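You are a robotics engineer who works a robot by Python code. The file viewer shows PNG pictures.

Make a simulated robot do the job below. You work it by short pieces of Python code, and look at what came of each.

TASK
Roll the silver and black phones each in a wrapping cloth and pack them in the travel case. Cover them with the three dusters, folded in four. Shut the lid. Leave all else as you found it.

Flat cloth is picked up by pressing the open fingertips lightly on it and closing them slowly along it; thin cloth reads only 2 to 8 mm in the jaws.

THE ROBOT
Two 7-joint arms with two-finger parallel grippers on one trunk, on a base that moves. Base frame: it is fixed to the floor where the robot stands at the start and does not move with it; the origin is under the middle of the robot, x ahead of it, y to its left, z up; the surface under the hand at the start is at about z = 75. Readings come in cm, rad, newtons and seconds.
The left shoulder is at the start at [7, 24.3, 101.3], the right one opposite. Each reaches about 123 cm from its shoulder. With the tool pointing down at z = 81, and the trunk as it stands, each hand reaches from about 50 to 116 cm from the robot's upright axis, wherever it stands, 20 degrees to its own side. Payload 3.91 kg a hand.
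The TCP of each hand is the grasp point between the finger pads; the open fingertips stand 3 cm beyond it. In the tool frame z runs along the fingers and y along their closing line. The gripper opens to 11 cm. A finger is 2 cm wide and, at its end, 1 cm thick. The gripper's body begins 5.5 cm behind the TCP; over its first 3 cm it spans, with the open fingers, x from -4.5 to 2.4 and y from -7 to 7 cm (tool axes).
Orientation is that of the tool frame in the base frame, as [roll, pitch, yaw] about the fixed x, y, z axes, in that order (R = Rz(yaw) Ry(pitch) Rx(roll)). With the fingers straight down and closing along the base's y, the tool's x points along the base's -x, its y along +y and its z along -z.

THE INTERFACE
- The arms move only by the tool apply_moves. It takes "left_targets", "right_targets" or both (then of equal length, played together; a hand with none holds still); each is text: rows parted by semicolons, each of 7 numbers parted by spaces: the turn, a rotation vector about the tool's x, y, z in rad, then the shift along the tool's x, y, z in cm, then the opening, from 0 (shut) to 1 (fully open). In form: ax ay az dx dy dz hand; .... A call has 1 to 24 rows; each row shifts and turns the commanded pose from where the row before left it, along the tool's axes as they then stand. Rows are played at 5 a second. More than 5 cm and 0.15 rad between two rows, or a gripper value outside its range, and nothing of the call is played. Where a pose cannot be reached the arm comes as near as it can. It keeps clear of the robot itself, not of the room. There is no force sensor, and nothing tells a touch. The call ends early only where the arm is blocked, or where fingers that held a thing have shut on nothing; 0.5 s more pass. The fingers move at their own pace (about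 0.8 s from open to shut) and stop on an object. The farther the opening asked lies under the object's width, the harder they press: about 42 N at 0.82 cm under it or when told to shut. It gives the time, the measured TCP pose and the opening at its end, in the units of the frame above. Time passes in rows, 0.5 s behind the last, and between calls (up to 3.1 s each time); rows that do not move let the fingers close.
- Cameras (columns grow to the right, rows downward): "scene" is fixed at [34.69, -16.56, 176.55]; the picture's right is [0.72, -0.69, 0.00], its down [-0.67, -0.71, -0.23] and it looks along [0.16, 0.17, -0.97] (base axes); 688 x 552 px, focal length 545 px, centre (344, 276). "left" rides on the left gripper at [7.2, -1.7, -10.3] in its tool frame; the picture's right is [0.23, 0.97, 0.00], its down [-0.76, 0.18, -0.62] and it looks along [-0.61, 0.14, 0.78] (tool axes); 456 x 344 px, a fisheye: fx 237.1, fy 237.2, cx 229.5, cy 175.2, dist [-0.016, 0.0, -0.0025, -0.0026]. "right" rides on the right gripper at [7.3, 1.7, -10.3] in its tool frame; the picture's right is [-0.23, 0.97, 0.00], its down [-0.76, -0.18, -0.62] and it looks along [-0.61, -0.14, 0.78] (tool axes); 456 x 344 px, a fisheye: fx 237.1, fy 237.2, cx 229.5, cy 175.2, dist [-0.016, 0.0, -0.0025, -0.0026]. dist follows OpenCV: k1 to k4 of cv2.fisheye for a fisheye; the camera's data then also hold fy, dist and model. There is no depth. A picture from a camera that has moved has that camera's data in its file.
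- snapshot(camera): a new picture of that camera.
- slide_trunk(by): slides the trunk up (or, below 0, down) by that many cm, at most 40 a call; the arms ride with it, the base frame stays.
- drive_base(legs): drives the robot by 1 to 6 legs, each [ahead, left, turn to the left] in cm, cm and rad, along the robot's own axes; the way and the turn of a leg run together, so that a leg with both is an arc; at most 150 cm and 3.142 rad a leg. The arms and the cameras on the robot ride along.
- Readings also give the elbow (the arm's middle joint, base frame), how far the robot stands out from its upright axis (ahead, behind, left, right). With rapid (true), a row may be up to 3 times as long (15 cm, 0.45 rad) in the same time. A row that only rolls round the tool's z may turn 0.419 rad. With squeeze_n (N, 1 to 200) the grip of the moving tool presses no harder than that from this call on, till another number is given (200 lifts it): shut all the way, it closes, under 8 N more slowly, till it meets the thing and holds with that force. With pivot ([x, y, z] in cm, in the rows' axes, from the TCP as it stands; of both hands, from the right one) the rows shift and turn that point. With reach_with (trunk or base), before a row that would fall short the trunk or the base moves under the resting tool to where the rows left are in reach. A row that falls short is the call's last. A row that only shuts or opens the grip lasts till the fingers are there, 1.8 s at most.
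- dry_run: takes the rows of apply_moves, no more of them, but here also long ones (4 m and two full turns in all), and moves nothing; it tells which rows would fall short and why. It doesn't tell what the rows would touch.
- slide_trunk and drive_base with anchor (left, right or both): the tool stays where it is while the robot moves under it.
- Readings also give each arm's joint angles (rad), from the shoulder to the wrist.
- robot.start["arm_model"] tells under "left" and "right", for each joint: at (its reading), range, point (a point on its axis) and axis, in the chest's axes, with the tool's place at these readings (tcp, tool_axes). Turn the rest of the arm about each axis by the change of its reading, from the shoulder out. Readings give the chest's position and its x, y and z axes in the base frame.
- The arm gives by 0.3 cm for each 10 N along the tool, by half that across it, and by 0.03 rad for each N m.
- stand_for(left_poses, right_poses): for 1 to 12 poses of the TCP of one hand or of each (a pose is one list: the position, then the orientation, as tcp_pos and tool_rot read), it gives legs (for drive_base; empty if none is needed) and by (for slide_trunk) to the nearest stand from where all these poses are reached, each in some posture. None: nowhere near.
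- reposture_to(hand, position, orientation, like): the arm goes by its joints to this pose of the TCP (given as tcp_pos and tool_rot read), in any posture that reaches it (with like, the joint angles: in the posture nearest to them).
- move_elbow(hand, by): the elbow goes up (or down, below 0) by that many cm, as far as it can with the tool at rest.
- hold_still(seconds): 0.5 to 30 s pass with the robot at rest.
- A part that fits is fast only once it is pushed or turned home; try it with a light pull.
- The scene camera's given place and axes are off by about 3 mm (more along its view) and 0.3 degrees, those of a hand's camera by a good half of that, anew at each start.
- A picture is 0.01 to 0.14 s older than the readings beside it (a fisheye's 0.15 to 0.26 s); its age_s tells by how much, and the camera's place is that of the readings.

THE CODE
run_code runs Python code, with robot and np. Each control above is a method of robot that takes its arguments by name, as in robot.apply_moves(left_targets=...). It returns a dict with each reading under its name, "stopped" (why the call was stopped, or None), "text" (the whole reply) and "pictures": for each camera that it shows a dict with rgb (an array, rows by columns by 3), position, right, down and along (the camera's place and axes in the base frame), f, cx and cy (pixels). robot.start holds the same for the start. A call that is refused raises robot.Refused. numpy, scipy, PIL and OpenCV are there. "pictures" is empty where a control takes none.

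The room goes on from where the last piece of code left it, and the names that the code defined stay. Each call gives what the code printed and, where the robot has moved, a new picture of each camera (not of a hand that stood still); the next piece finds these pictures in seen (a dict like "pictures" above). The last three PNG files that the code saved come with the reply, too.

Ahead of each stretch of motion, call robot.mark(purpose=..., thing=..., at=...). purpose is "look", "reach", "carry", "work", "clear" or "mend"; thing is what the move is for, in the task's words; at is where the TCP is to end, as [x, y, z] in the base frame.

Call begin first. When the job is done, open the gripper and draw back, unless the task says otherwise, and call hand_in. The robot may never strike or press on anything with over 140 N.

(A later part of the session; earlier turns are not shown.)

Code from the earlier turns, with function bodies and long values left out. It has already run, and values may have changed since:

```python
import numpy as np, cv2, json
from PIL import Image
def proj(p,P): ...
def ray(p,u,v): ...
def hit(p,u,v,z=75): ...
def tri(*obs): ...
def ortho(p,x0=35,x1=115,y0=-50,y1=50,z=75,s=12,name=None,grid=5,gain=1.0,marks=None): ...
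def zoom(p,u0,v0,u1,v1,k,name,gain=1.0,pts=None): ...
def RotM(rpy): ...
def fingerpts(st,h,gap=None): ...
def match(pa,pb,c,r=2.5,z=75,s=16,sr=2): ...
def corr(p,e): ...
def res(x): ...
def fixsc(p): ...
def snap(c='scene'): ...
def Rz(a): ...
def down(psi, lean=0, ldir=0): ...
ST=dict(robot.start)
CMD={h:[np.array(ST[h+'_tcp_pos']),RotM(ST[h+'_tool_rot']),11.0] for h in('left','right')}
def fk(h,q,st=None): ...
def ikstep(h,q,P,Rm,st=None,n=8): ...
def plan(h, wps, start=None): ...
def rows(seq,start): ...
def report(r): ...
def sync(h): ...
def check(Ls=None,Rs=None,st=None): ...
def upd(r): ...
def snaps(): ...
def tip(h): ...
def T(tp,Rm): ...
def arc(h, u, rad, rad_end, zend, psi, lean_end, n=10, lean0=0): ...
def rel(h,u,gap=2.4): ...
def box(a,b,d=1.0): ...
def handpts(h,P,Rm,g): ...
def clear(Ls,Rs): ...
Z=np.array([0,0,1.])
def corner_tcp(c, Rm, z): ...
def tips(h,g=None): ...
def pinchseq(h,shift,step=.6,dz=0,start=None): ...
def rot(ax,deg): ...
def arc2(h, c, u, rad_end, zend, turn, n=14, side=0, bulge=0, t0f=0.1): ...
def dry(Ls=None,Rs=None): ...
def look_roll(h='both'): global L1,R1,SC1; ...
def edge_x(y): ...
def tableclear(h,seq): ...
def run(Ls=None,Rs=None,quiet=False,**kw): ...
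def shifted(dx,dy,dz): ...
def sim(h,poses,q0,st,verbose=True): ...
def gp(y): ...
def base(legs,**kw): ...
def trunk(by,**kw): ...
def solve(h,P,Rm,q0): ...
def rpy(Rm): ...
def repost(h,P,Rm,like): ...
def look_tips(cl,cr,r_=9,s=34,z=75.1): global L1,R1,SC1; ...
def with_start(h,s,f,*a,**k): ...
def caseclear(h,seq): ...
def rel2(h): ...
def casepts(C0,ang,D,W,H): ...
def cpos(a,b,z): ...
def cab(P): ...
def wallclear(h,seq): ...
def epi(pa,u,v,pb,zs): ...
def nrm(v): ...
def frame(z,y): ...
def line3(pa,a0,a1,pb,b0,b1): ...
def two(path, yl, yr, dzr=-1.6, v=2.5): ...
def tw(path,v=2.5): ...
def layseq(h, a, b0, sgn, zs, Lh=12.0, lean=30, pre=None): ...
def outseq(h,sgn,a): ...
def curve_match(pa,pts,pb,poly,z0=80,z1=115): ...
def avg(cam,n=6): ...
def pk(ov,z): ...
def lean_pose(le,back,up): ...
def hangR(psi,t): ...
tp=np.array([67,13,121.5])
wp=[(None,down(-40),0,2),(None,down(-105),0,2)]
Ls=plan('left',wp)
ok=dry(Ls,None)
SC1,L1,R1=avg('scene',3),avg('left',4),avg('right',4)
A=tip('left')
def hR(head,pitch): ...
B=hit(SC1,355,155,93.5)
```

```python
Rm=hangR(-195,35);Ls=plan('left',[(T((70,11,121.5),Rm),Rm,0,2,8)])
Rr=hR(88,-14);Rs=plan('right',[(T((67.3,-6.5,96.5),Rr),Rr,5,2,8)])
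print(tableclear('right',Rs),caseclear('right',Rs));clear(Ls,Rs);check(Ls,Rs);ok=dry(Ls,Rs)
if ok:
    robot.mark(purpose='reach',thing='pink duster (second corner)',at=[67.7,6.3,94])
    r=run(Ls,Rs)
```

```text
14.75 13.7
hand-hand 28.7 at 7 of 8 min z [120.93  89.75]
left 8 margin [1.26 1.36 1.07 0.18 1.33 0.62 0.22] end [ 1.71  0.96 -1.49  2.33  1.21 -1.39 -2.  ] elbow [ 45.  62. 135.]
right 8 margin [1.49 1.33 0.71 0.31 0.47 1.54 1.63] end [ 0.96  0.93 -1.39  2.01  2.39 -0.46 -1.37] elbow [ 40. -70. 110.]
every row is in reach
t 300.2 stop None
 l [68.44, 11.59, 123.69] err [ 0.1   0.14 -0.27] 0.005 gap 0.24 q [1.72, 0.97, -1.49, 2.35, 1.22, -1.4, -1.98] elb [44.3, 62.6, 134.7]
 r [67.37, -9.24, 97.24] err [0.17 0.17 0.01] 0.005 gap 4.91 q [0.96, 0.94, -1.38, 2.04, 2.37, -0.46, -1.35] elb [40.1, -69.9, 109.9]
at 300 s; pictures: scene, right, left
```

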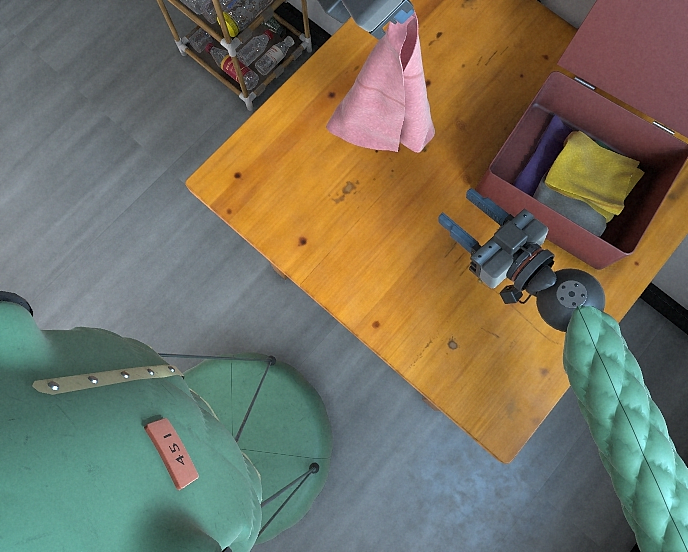

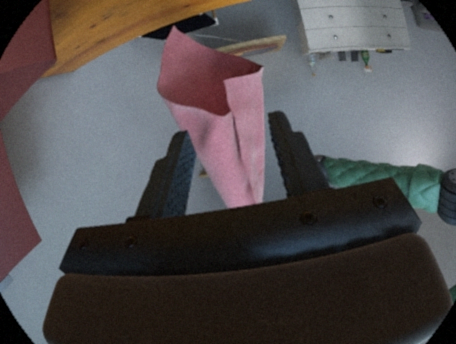

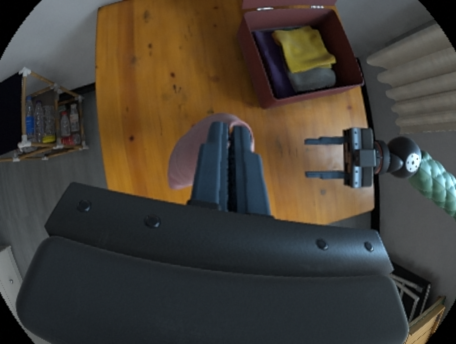

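```python
SC1,L1,R1=avg('scene',3),avg('left',4),avg('right',4)
zoom(SC1,340,0,520,220,4,'s.png',1.3)
zoom(R1,130,60,330,230,5,'r.png',1.8)
```

```text
at 302 s; pictures: s.png, r.png
```

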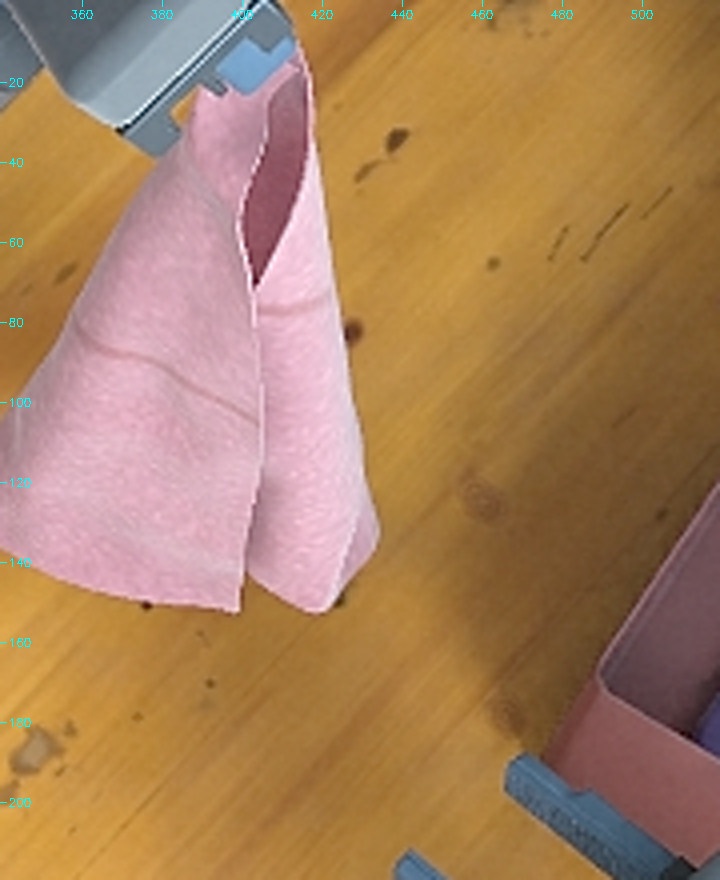

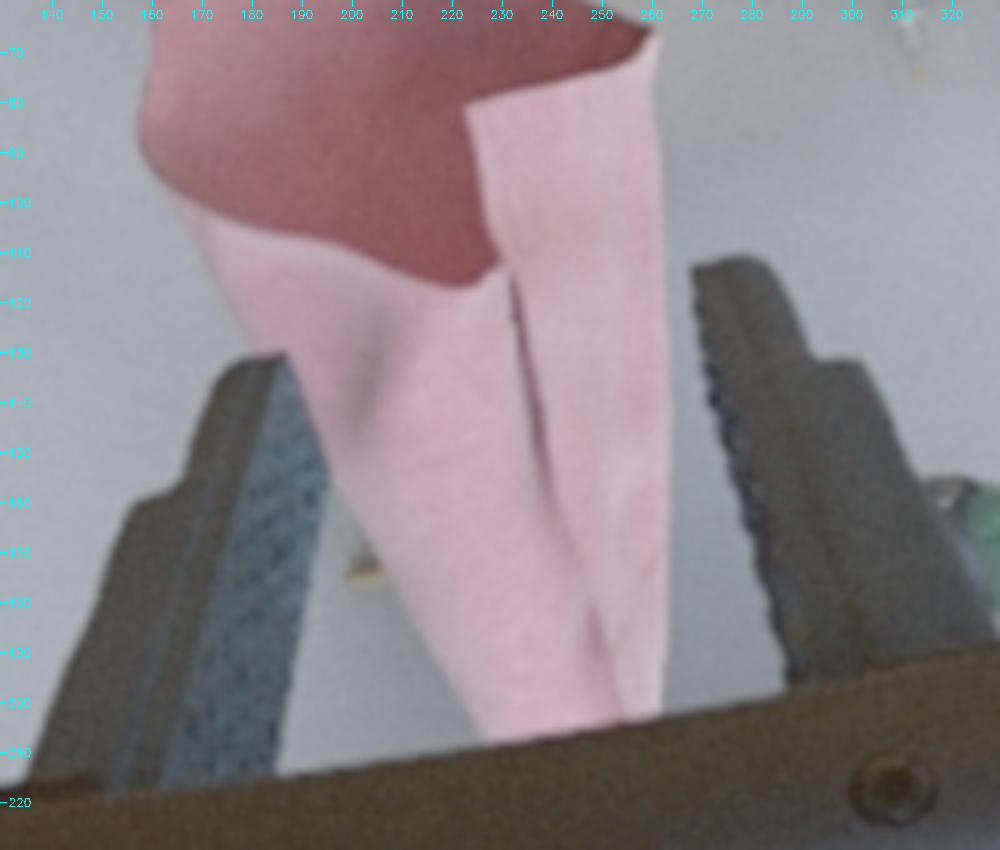

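```python
B,e=tri((SC1,399,152),(R1,223,80.5));print(B.round(2),e,np.linalg.norm(B-tip('left')))
def cm(p1,pts1,p2,poly2):
    poly2=np.array(poly2,float);Q=np.concatenate([np.linspace(poly2[i],poly2[i+1],30) for i in range(len(poly2)-1)])
    for u,v in pts1:
        res=[tri((p1,u,v),(p2,*q)) for q in Q];k=int(np.argmin([r[1][0] for r in res]));print((u,v),res[k][0].round(1),res[k][1],Q[k].round())
print('lower edge');cm(SC1,[(388,151),(375,149),(360,145),(345,139)],R1,[(223,80.5),(240,76.5),(255,72),(261,66)])
print('held edge');cm(R1,[(226,95),(231,112),(236,140),(241,163)],SC1,[(399,152),(400.5,140),(403,122),(405,105),(403,80)])
print('lobe');cm(SC1,[(401,144),(410,149),(419,152),(428,143),(434,135)],R1,[(231,112),(222,117),(210,114),(198,108),(180,105),(165,98),(157,85),(160,65)])
```

```text
[68.63  6.61 93.06] [np.float64(0.08), np.float64(0.08)] 28.809941625021942
lower edge
(388, 151) [67.5  8.  93. ] [np.float64(0.01), np.float64(0.01)] [232.  78.]
(375, 149) [66.2  9.8 93. ] [np.float64(0.01), np.float64(0.01)] [244.  75.]
(360, 145) [65.  12.  92.9] [np.float64(0.0), np.float64(0.0)] [253.  73.]
(345, 139) [64.1 14.7 92.5] [np.float64(0.0), np.float64(0.0)] [258.  69.]
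held edge
(226, 95) [68.6  6.6 94.8] [np.float64(0.01), np.float64(0.01)] [400. 148.]
(231, 112) [68.5  6.6 96.9] [np.float64(0.0), np.float64(0.0)] [400. 142.]
(236, 140) [ 68.7   6.9 100.5] [np.float64(0.0), np.float64(0.0)] [402. 129.]
(241, 163) [ 68.7   7.1 103.7] [np.float64(0.01), np.float64(0.01)] [404. 117.]
lobe
(401, 144) [68.4  6.3 96.8] [np.float64(0.05), np.float64(0.05)] [231. 112.]
(410, 149) [68.8  4.7 96.8] [np.float64(0.01), np.float64(0.01)] [227. 114.]
(419, 152) [69.6  3.5 96.5] [np.float64(0.01), np.float64(0.01)] [218. 116.]
(428, 143) [72.5  4.  94.9] [np.float64(0.01), np.float64(0.01)] [189. 107.]
(434, 135) [74.9  4.7 93.5] [np.float64(0.0), np.float64(0.0)] [168.  99.]
at 302 s; pictures: none, as the robot has not moved
```

```python
for hd,pt in((100,-6),(108,-6),(115,-6),(108,-10)):
    Rr=hR(hd,pt);tg=B+Z*1.15+Rr[:,1]*.4-np.array([.17,.17,0])
    Rs=plan('right',[(T(tg-Rr[:,2]*5,Rr),Rr,3.6,2.5),(T(tg+Rr[:,2]*2.6,Rr),Rr,3.6,1.6)])
    print(hd,pt,tableclear('right',Rs),caseclear('right',Rs));check(None,Rs)
print(Rr.round(2))
```

```text
100 -6 10.27 8.44
right 9 margin [2.01 1.01 1.22 0.54 0.36 1.3  1.46] end [ 0.88  0.61 -1.33  1.8   2.45 -0.61 -1.5 ] elbow [ 48. -56. 101.]
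108 -6 10.27 7.28
right 9 margin [2.05 0.98 1.23 0.56 0.33 1.12 1.43] end [ 0.9   0.58 -1.33  1.74  2.48 -0.78 -1.54] elbow [ 49. -55. 101.]
115 -6 10.27 4.64
right 9 margin [2.04 0.95 1.23 0.58 0.31 0.97 1.4 ] end [ 0.92  0.55 -1.33  1.68  2.5  -0.92 -1.57] elbow [ 50. -54. 101.]
108 -10 11.03 7.56
right 9 margin [2.02 0.99 1.19 0.56 0.38 1.15 1.48] end [ 0.95  0.59 -1.37  1.76  2.43 -0.76 -1.48] elbow [ 50. -55. 103.]
[[ 0.05 -0.95 -0.3 ]
 [-0.17 -0.31  0.94]
 [-0.98  0.   -0.17]]
at 302 s; pictures: none, as the robot has not moved
```

```python
Rr=hR(106,-8);tg=B+Z*1.3+Rr[:,1]*.35-np.array([.17,.17,0])
Rs=plan('right',[(T(tg-Rr[:,2]*5.5,Rr),Rr,3.8,2.5),(T(tg+Rr[:,2]*2.7,Rr),Rr,3.8,1.5)])
ok=dry(None,Rs)
if ok:
    r=run(None,Rs)
    SC1,L1,R1=snaps()
    zoom(SC1,340,60,480,220,5,'s.png',1.3)
    zoom(R1,130,50,330,230,5,'r.png',1.8)
```

```text
every row is in reach
t 305.0 stop None
 l [68.44, 11.74, 123.67] err [ 0.1   0.29 -0.29] 0.006 gap 0.24 q [1.72, 0.97, -1.49, 2.35, 1.22, -1.4, -1.98] elb [44.3, 62.6, 134.7]
 r [68.31, 6.27, 94.43] err [0.1  0.21 0.03] 0.003 gap 3.81 q [0.93, 0.6, -1.36, 1.78, 2.44, -0.71, -1.49] elb [49.1, -55.9, 102.1]
at 306 s; pictures: scene, right, s.png, r.png
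```

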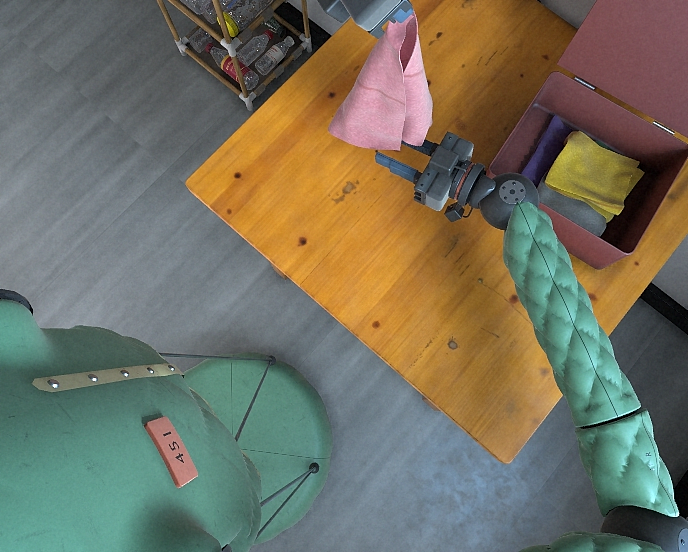

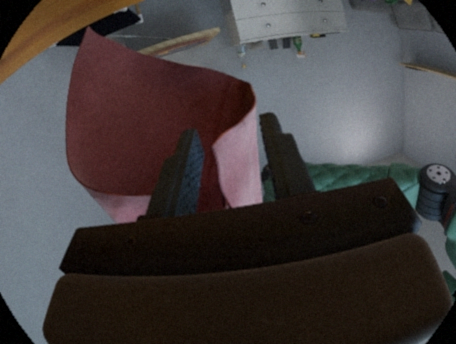

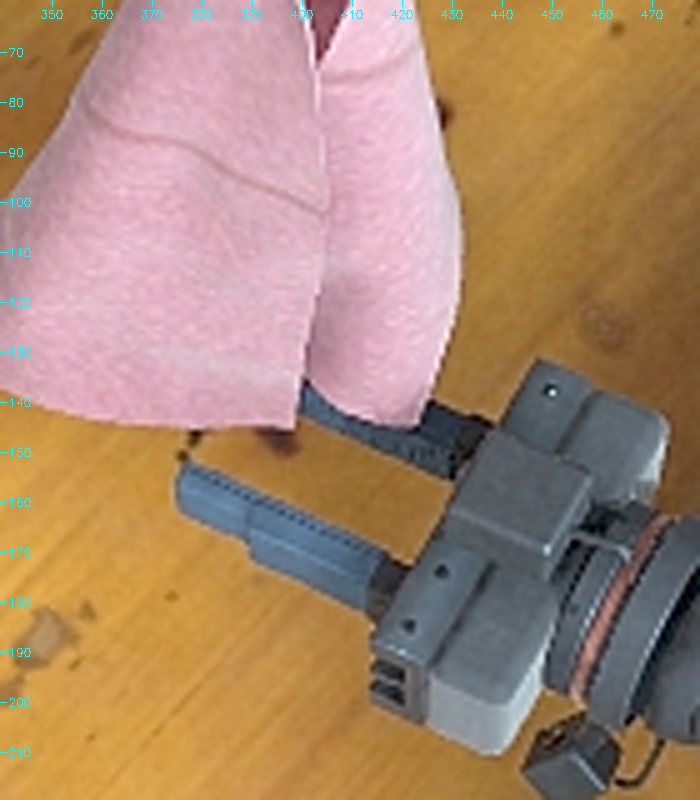

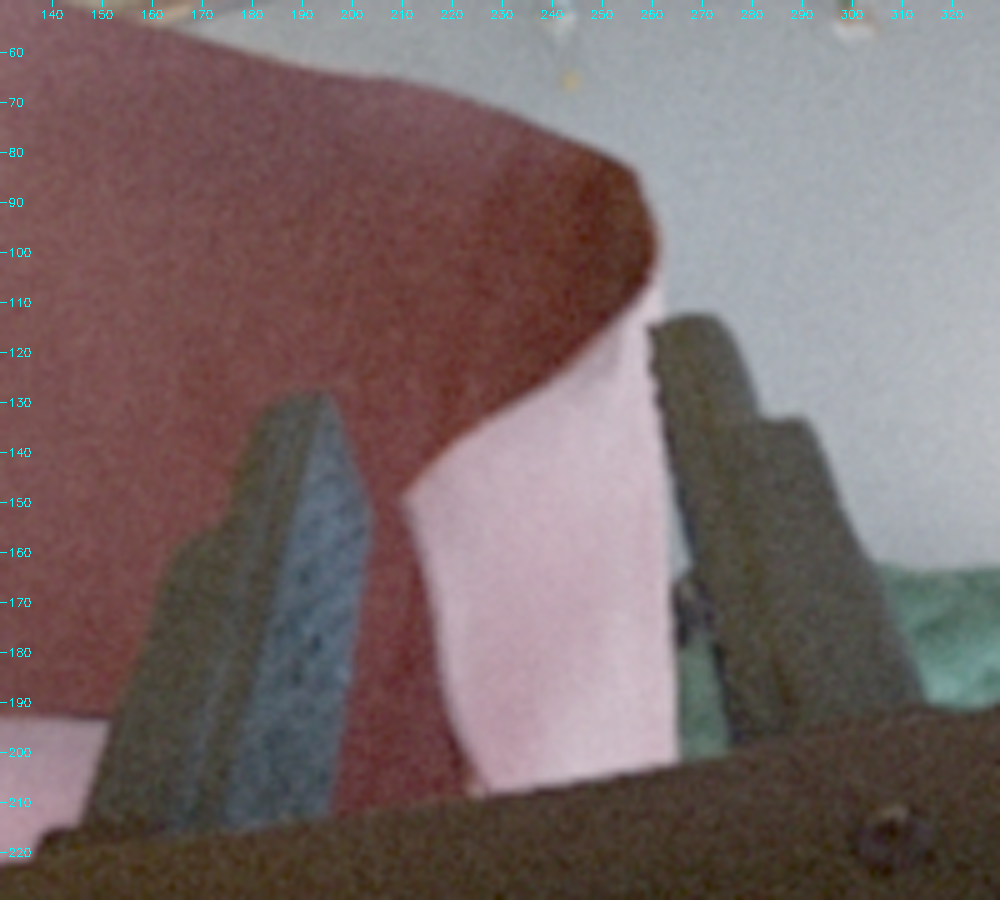

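```python
SC1,L1,R1=avg('scene',2),snap('left'),avg('right',3)
zoom(SC1,360,110,450,190,8,'s.png',1.3);zoom(R1,170,90,290,210,7,'r.png',1.8)
Pm=np.array(ST['right_tcp_pos']);Rm_=RotM(ST['right_tool_rot'])
B2,e=tri((SC1,398,145),(R1,210,148));print(B2.round(2),e,((B2-Pm)@Rm_).round(2))
```

```text
[69.12  7.44 93.67] [np.float64(0.1), np.float64(0.1)] [ 0.62 -1.1   0.99]
at 307 s; pictures: s.png, r.png
```

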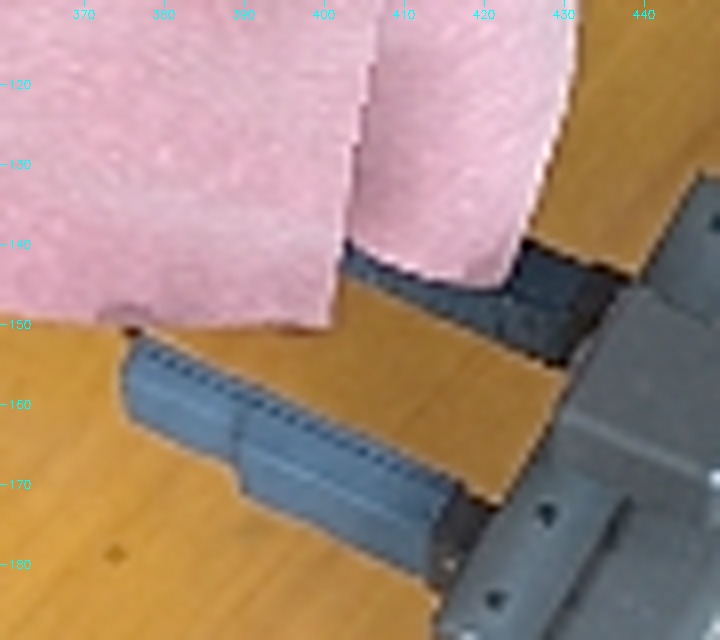

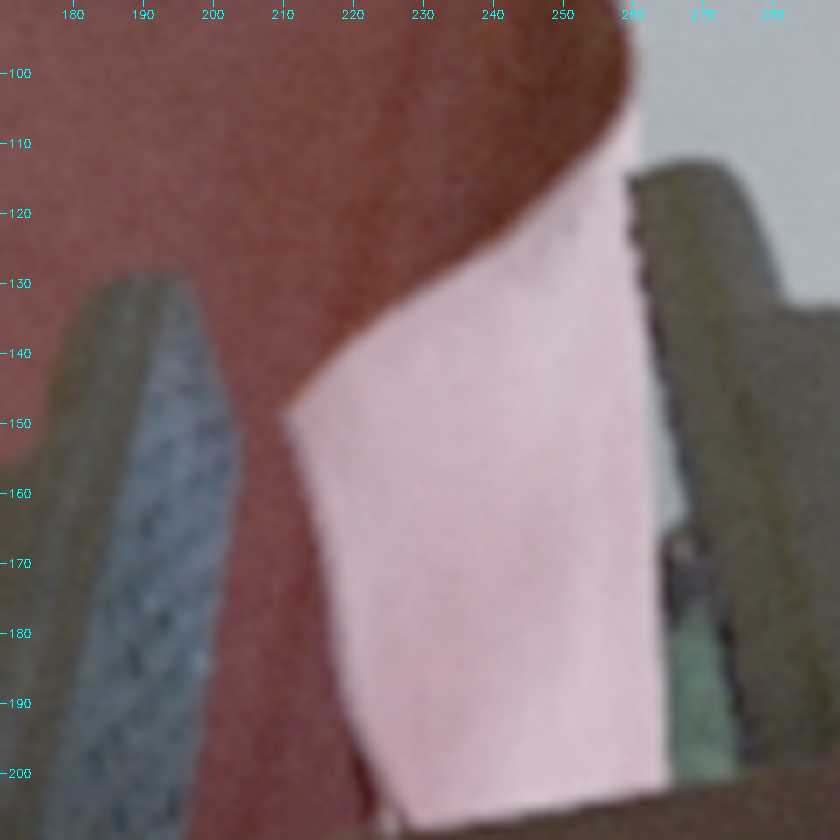

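```python
p,Rm,g=CMD['right']
Rs=plan('right',[(p-Rm[:,1]*.25,None,1.5,1,2),(None,None,0,1,1),(None,None,0,1,2)])
r=run(None,Rs,squeeze_n=25)
SC1,L1,R1=snaps()
zoom(SC1,340,60,480,220,5,'s.png',1.3);zoom(R1,130,50,330,230,5,'r.png',1.8)
Rb=down(90,6,90)
path=[((70.3,17.5,121),hangR(-165,26),(68.8,6.6,97.2),hR(102,-30)),
      ((71,24.5,115),hangR(-128,13),(70,3.3,102),hR(96,-56)),
      ((71.5,28.2,104.5),down(-90),(71.3,1.3,106),Rb)]
Ls,Rs=tw(path,2.0)
print(len(Ls),[round(np.linalg.norm(a[0]+3*a[1][:,2]-(b[0]+1.2*b[1][:,2])),1) for a,b in zip(Ls,Rs)])
print(caseclear('right',Rs));clear(Ls,Rs);check(Ls,Rs);ok=dry(Ls,Rs)
```

```text
t 309.0 stop None
 l [68.43, 11.72, 123.67] err [ 0.09  0.27 -0.29] 0.006 gap 0.24 q [1.72, 0.97, -1.49, 2.35, 1.22, -1.4, -1.98] elb [44.4, 62.6, 134.7]
 r [68.59, 6.26, 94.43] err [0.14 0.13 0.03] 0.007 gap 0.2 q [0.93, 0.6, -1.35, 1.78, 2.44, -0.72, -1.48] elb [49.2, -55.8, 102.0]
15 [np.float64(26.9), np.float64(26.4), np.float64(26.1), np.float64(26.1), np.float64(25.2), np.float64(24.6), np.float64(24.4), np.float64(24.5), np.float64(25.0), np.float64(24.8), np.float64(24.8), np.float64(25.0), np.float64(25.5), np.float64(26.3), np.float64(27.3)]
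8.85
hand-hand 16.1 at 10 of 15 min z [104.5  87.9]
left 15 margin [1.22 1.35 1.01 0.19 1.33 0.27 1.11] end [ 1.51  1.09 -1.56  2.04  1.53 -1.55 -0.62] elbow [ 39.  67. 128.]
right 15 margin [0.99 0.78 0.5  0.54 0.49 0.97 1.61] end [ 1.97  0.38 -2.07  1.92  1.86 -1.04 -0.2 ] elbow [ 59. -45. 148.]
every row is in reach
at 310 s; pictures: scene, right, s.png, r.png
```

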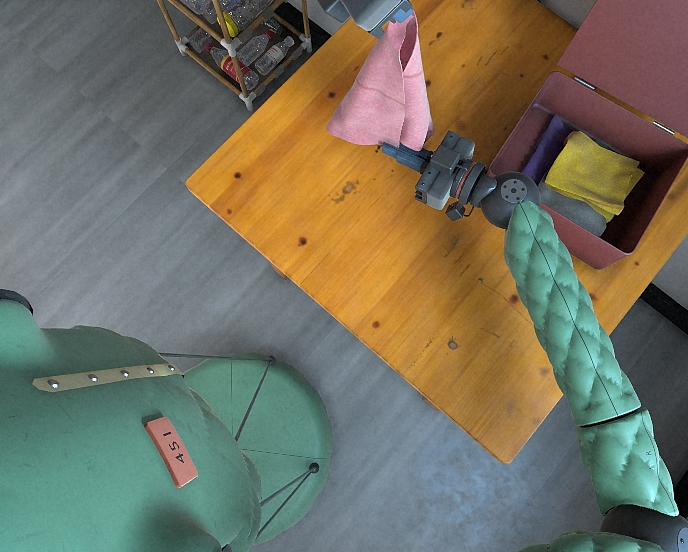

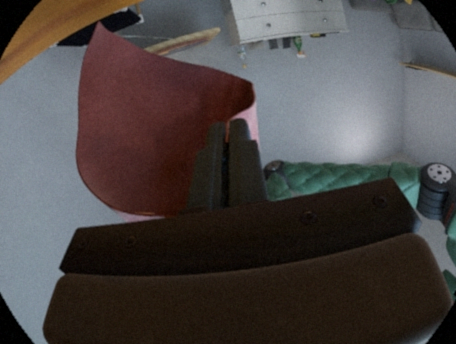

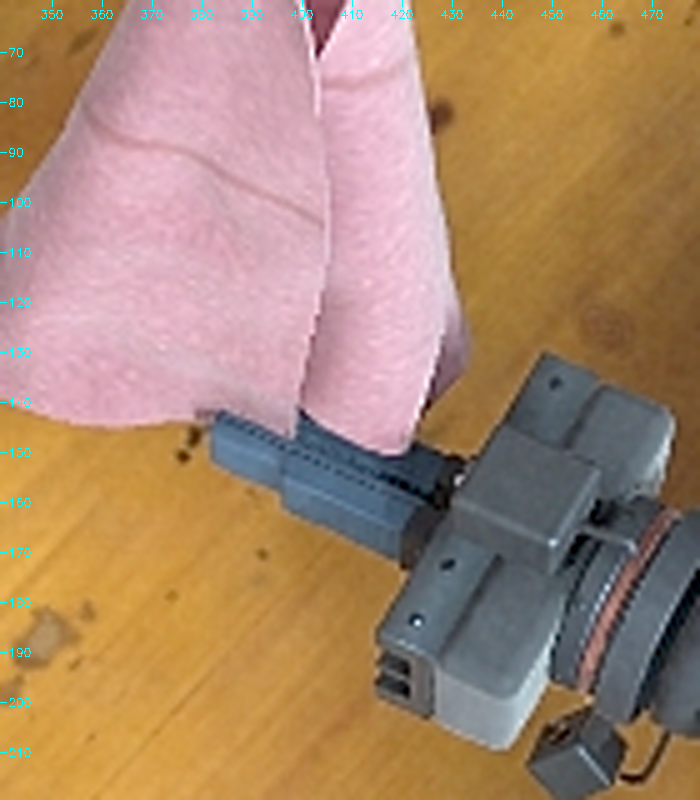

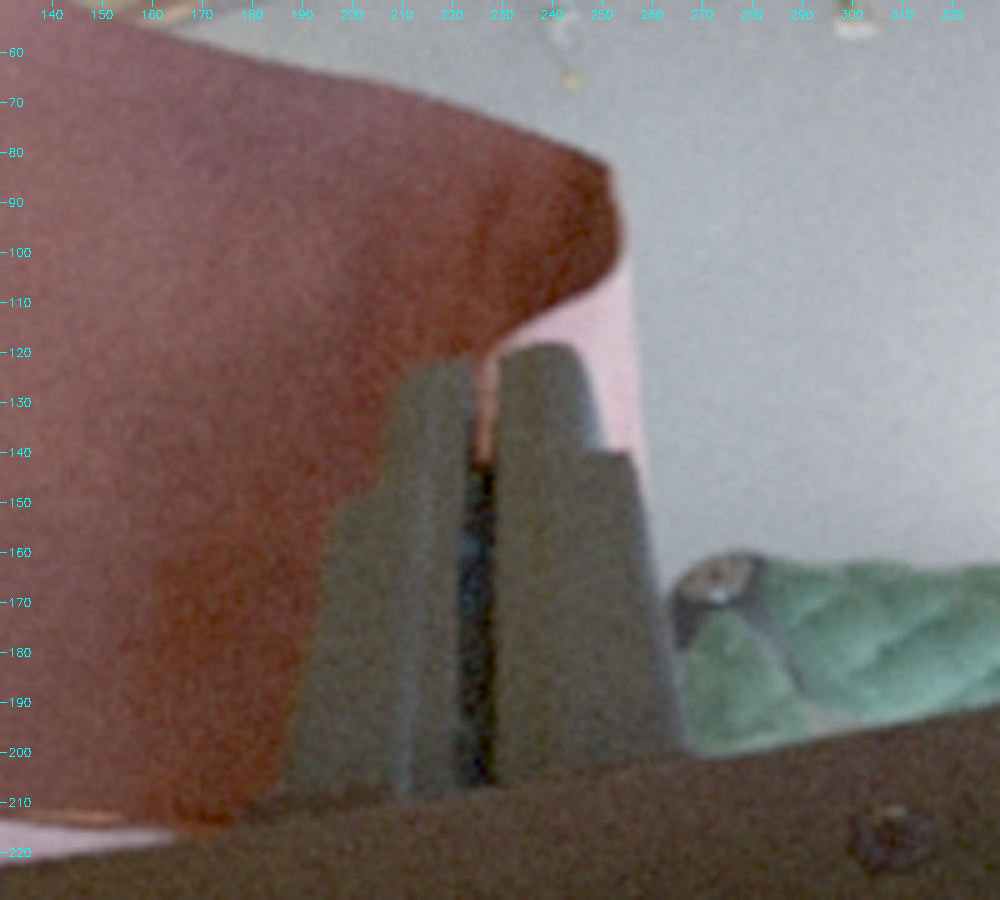

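```python
robot.mark(purpose='work',thing='pink duster (spread it out)',at=list(np.round(Ls[-1][0],1)))
r=run(Ls,Rs)
SC1,L1,R1=snaps()
zoom(SC1,280,0,520,240,4,'s.png',1.3)
```

```text
t 313.6 stop None
 l [71.56, 28.37, 107.17] err [ 0.06  0.17 -0.33] 0.007 gap 0.22 q [1.52, 1.1, -1.55, 2.06, 1.53, -1.56, -0.61] elb [38.7, 66.7, 127.8]
 r [71.44, 1.27, 108.9] err [ 0.14  0.28 -0.08] 0.006 gap 0.2 q [2.0, 0.38, -2.09, 1.94, 1.87, -1.01, -0.19] elb [58.7, -45.3, 149.1]
at 315 s; pictures: scene, right, left, s.png
```

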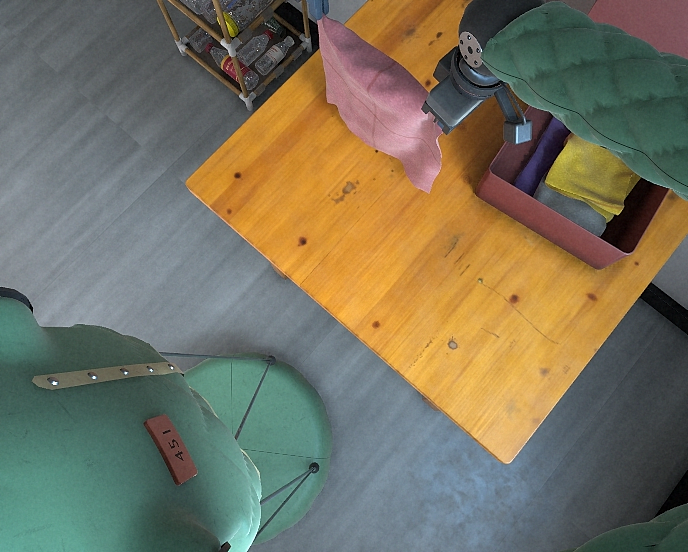

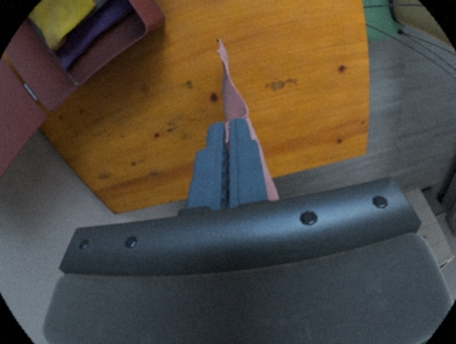

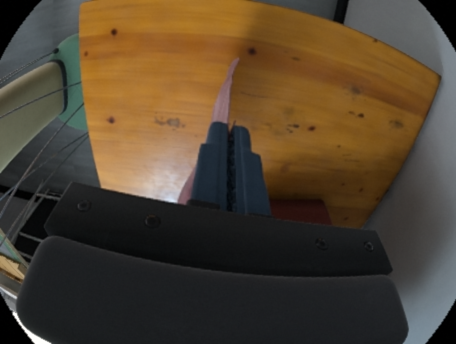

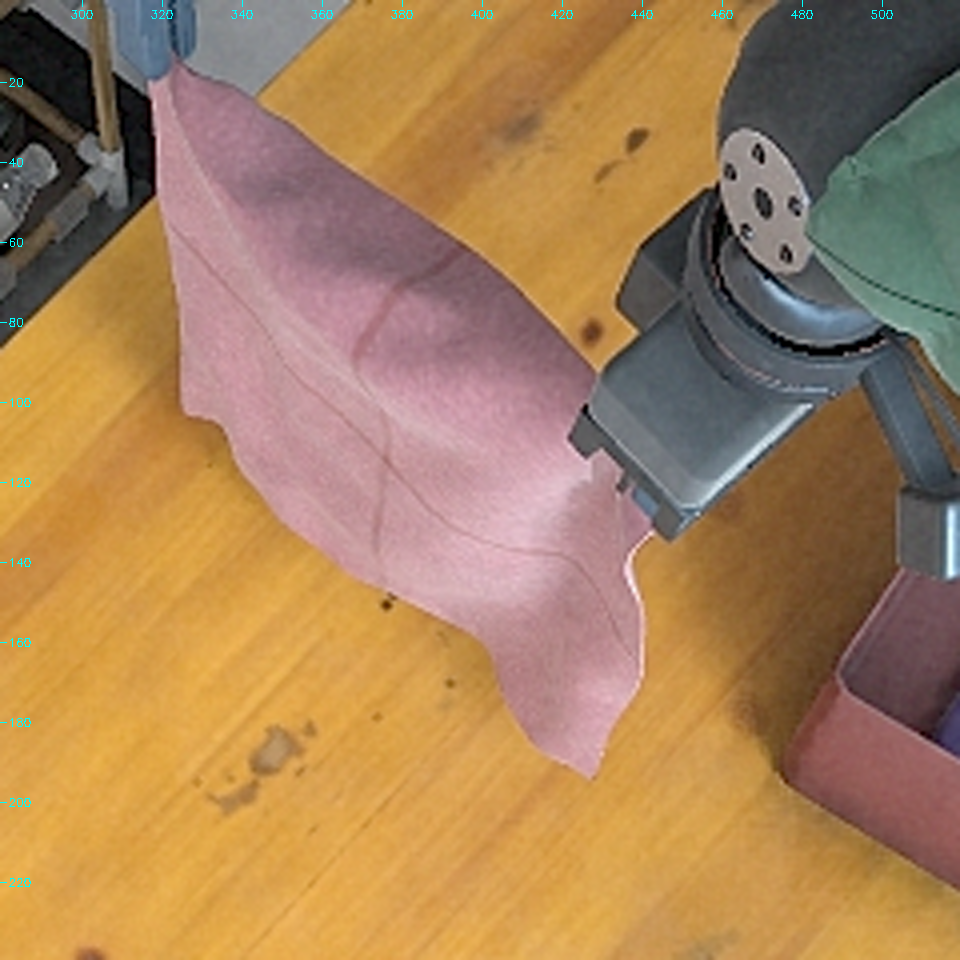

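```python
SC1,L1,R1=avg('scene',2),avg('left',3),avg('right',3)
zoom(SC1,290,0,470,210,4,'s.png',1.3);zoom(L1,170,40,290,215,5,'l.png',1.8);zoom(R1,170,20,300,215,5,'r.png',1.8)
print('C',tri((SC1,326,103),(L1,238,58)),'D',tri((SC1,428,194),(R1,220,39)))
print('top mid',[(z,hit(SC1,395,62,z).round(1)) for z in(101,103,105,107)])
```

```text
C (array([72.48762695, 28.89899648, 76.67417756]), [np.float64(0.2), np.float64(0.2)]) D (array([72.07602159,  0.38542514, 79.75052823]), [np.float64(0.07), np.float64(0.07)])
top mid [(101, array([ 75.7,  15.6, 101. ])), (103, array([ 74.6,  14.8, 103. ])), (105, array([ 73.5,  13.9, 105. ])), (107, array([ 72.4,  13.1, 107. ]))]
at 316 s; pictures: s.png, l.png, r.png
```

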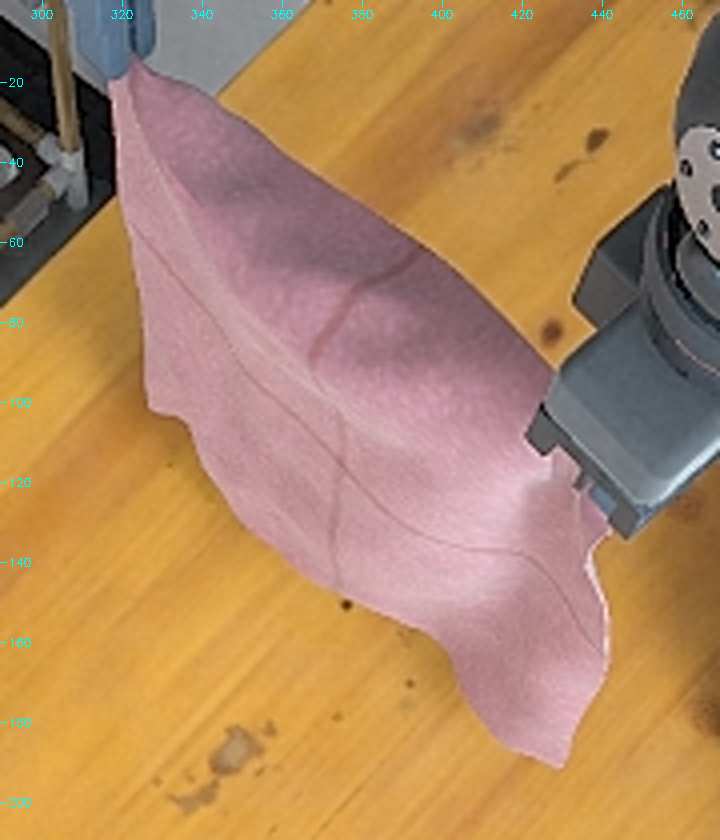

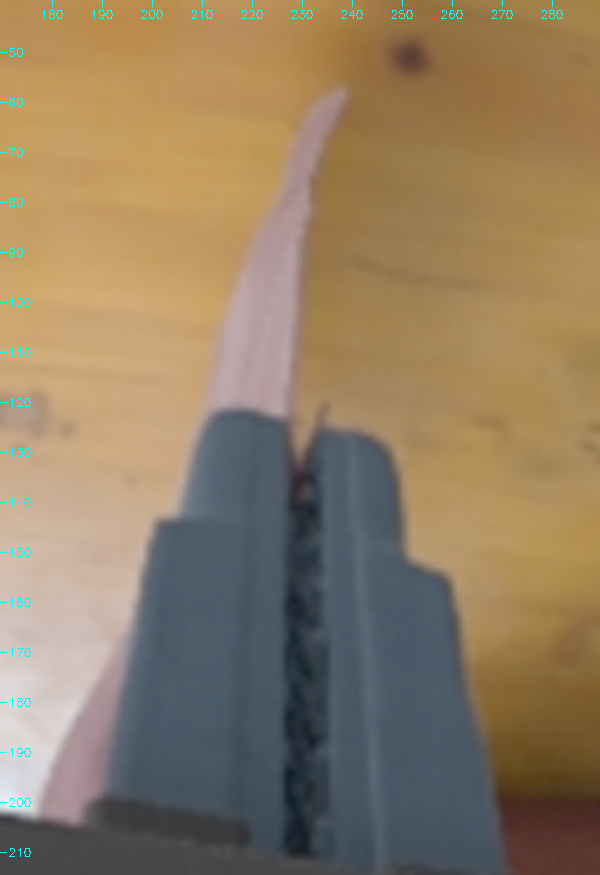

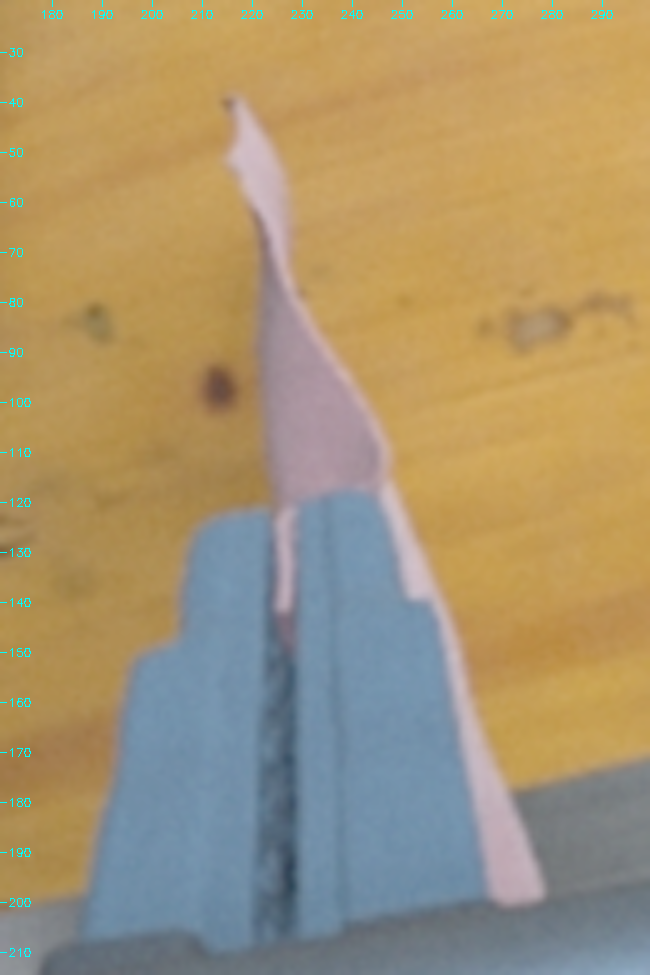

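```python
Ra=down(-90,6,-90);Rb=down(90,5,90)
Ls,Rs=two([(70,104.6,Ra,Rb,.2),(61.5,98,Ra,Rb),(54.5,94,Ra,Rb),(52,89.8,Ra,Rb)],28.6,1.1)
print(len(Ls),caseclear('right',Rs));clear(Ls,Rs);check(Ls,Rs);ok=dry(Ls,Rs)
```

```text
13 19.5
hand-hand 19.3 at 0 of 13 min z [89.7  88.11]
left 13 margin [1.46 1.23 0.88 0.13 1.27 0.49 2.35] end [ 1.27  1.34 -1.69  2.39  1.27 -1.26 -0.49] elbow [ 27.  72. 124.]
right 13 margin [0.98 0.64 0.29 0.28 1.01 1.   2.59] end [ 1.85  0.24 -2.28  2.23  1.34 -0.82  0.42] elbow [ 63. -38. 142.]
every row is in reach
at 316 s; pictures: scene
```

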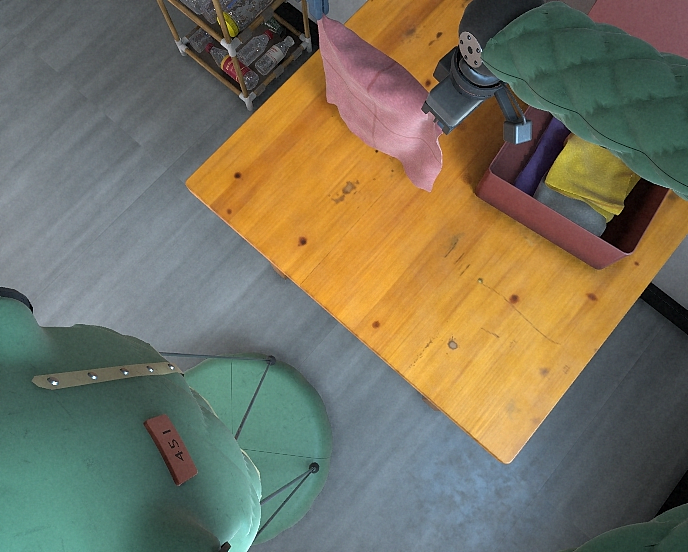

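```python
robot.mark(purpose='work',thing='pink duster (first fold)',at=list(np.round(Ls[-1][0],1)))
r=run(Ls,Rs)
SC1,L1,R1=snaps()
a=ortho(SC1,44,76,-8,38,75.2,20,None,gain=1.3,grid=2);Image.fromarray(a).save('o.png')
a=ortho(L1,44,76,10,38,75.2,20,None,gain=1.6,grid=2);b=ortho(R1,44,76,-8,20,75.2,20,None,gain=1.6,grid=2)
Image.fromarray(np.hstack([a,b])).save('h.png')
```

```text
t 319.6 stop None
 l [52.05, 28.94, 92.55] err [ 0.05  0.03 -0.23] 0.004 gap 0.22 q [1.28, 1.35, -1.7, 2.4, 1.26, -1.25, -0.48] elb [26.1, 72.0, 124.4]
 r [52.19, 0.96, 91.18] err [ 0.19  0.12 -0.01] 0.002 gap 0.2 q [1.85, 0.24, -2.27, 2.24, 1.33, -0.83, 0.43] elb [62.9, -38.6, 141.7]
at 320 s; pictures: scene, right, left, o.png, h.png
```

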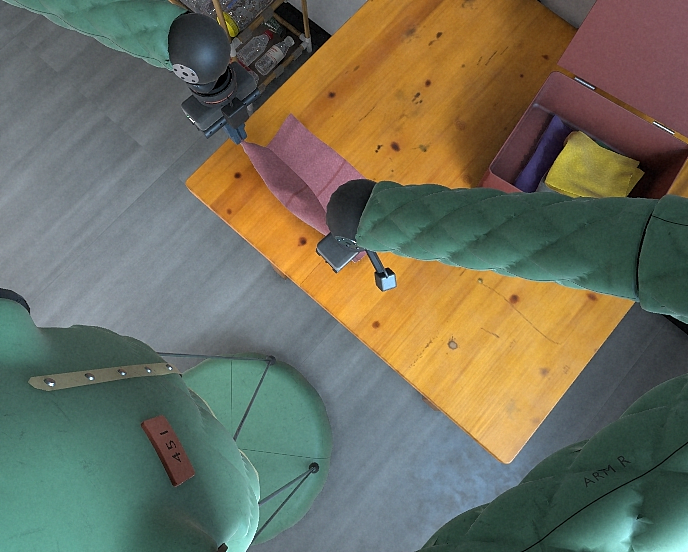

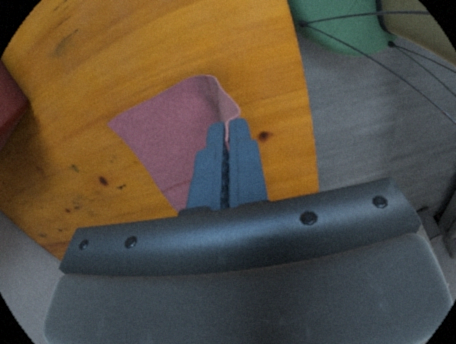

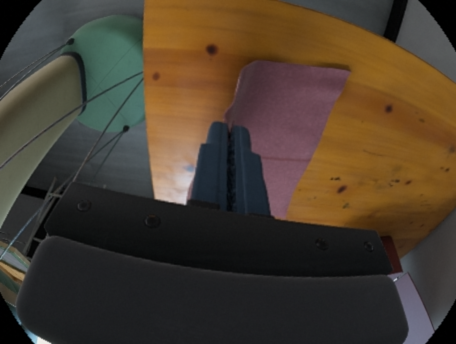

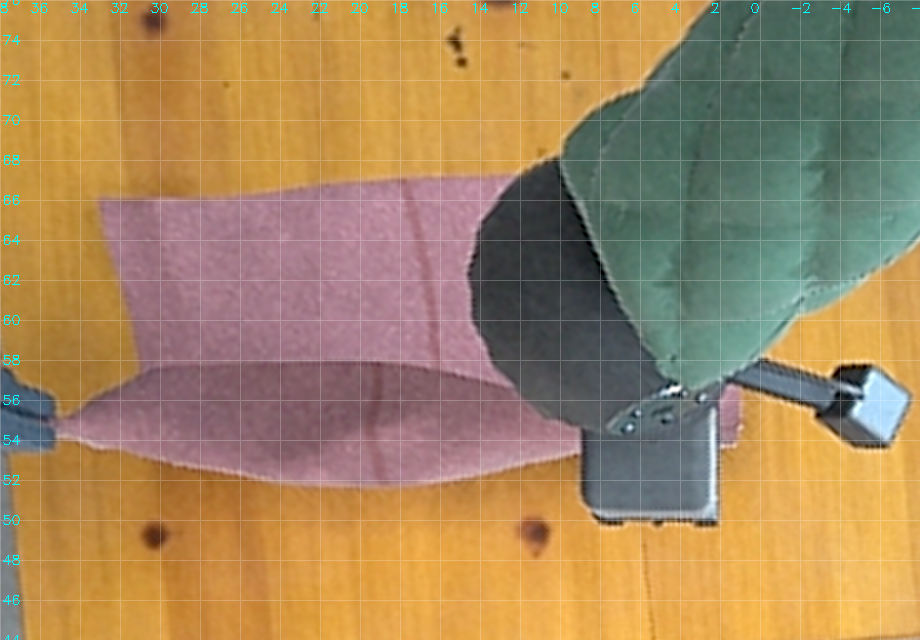

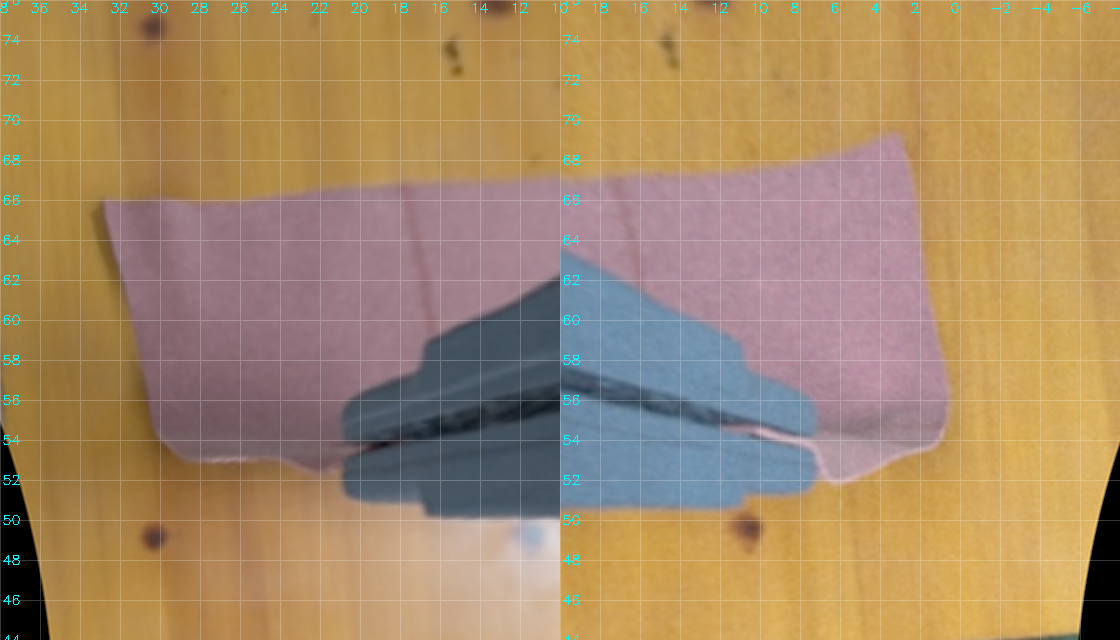

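```python
def RL(le,psi=-84): return down(psi,le,psi)
path=[((55.5,29.5,87.6),RL(6,-88),(57,2.0,86.8),down(92,12,160)),
      ((59.5,30.6,83.6),RL(5,-85),(62,3.0,83),down(95,28,182)),
      ((62.3,31.3,79.4),RL(4),(64.9,3.6,79.4),down(97,41,187)),
      ((63.1,31.5,77.4),RL(3),(65.8,3.8,77.3),down(97,45,187))]
Ls,Rs=tw(path,2.0)
L2,R2=tw([],1) if 0 else (plan('left',[(T((62.4,31.4,75.5),RL(2)),RL(2),0,1,2)],Ls[-1]),plan('right',[(T((65.8,3.8,77.0),Rs[-1][1]),None,0,1,2)],Rs[-1]))
Ls+=L2;Rs+=R2
print(len(Ls),len(Rs),caseclear('right',Rs),tableclear('right',Rs),tableclear('left',Ls),[round(np.linalg.norm(a[0]+2*a[1][:,2]-(b[0]+2*b[1][:,2])),1) for a,b in zip(Ls,Rs)])
clear(Ls,Rs);check(Ls,Rs);ok=dry(Ls,Rs)
```

```text
15 14 3.05 1.19 0.47 [np.float64(27.7), np.float64(27.7), np.float64(27.7), np.float64(27.8), np.float64(27.8), np.float64(27.8), np.float64(27.8), np.float64(27.9), np.float64(27.9), np.float64(27.9), np.float64(27.9), np.float64(27.9), np.float64(27.9), np.float64(27.9)]
hand-hand 19.0 at 14 of 15 min z [75.47 76.19]
left 15 margin [1.69 1.24 0.8  0.16 1.59 0.76 2.5 ] end [ 1.17  1.14 -1.76  2.03  1.17 -1.14 -0.48] elbow [ 35.  68. 118.]
right 14 margin [1.13 0.53 0.29 0.35 0.58 0.59 2.28] end [ 1.45  0.13 -2.15  1.35  2.28 -1.42 -0.72] elbow [ 65. -32. 121.]
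every row is in reach
at 320 s; pictures: scene
```

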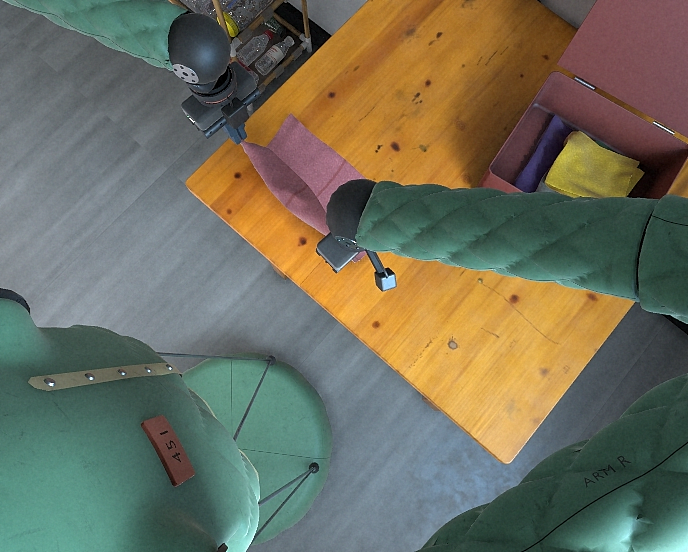

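```python
robot.mark(purpose='work',thing='pink duster (first fold)',at=list(np.round(Ls[-1][0],1)))
r=run(Ls,Rs)
SC1,L1,R1=snaps()
a=ortho(SC1,46,76,-6,38,75.4,21,None,gain=1.3,grid=2);Image.fromarray(a).save('o.png')
a=ortho(L1,46,76,16,38,75.4,24,None,gain=1.6,grid=2);b=ortho(R1,46,76,-6,16,75.4,24,None,gain=1.6,grid=2)
Image.fromarray(np.hstack([a,b])).save('h.png')
```

```text
t 323.3 stop None
 l [62.47, 31.51, 78.44] err [ 0.08  0.01 -0.06] 0.004 gap 0.22 q [1.16, 1.16, -1.75, 2.05, 1.16, -1.14, -0.48] elb [34.0, 68.1, 118.9]
 r [68.11, 4.19, 79.04] err [ 0.2   0.13 -0.08] 0.002 gap 0.2 q [1.45, 0.14, -2.13, 1.37, 2.26, -1.42, -0.7] elb [64.5, -33.0, 120.9]
at 323 s; pictures: scene, right, left, o.png, h.png
```

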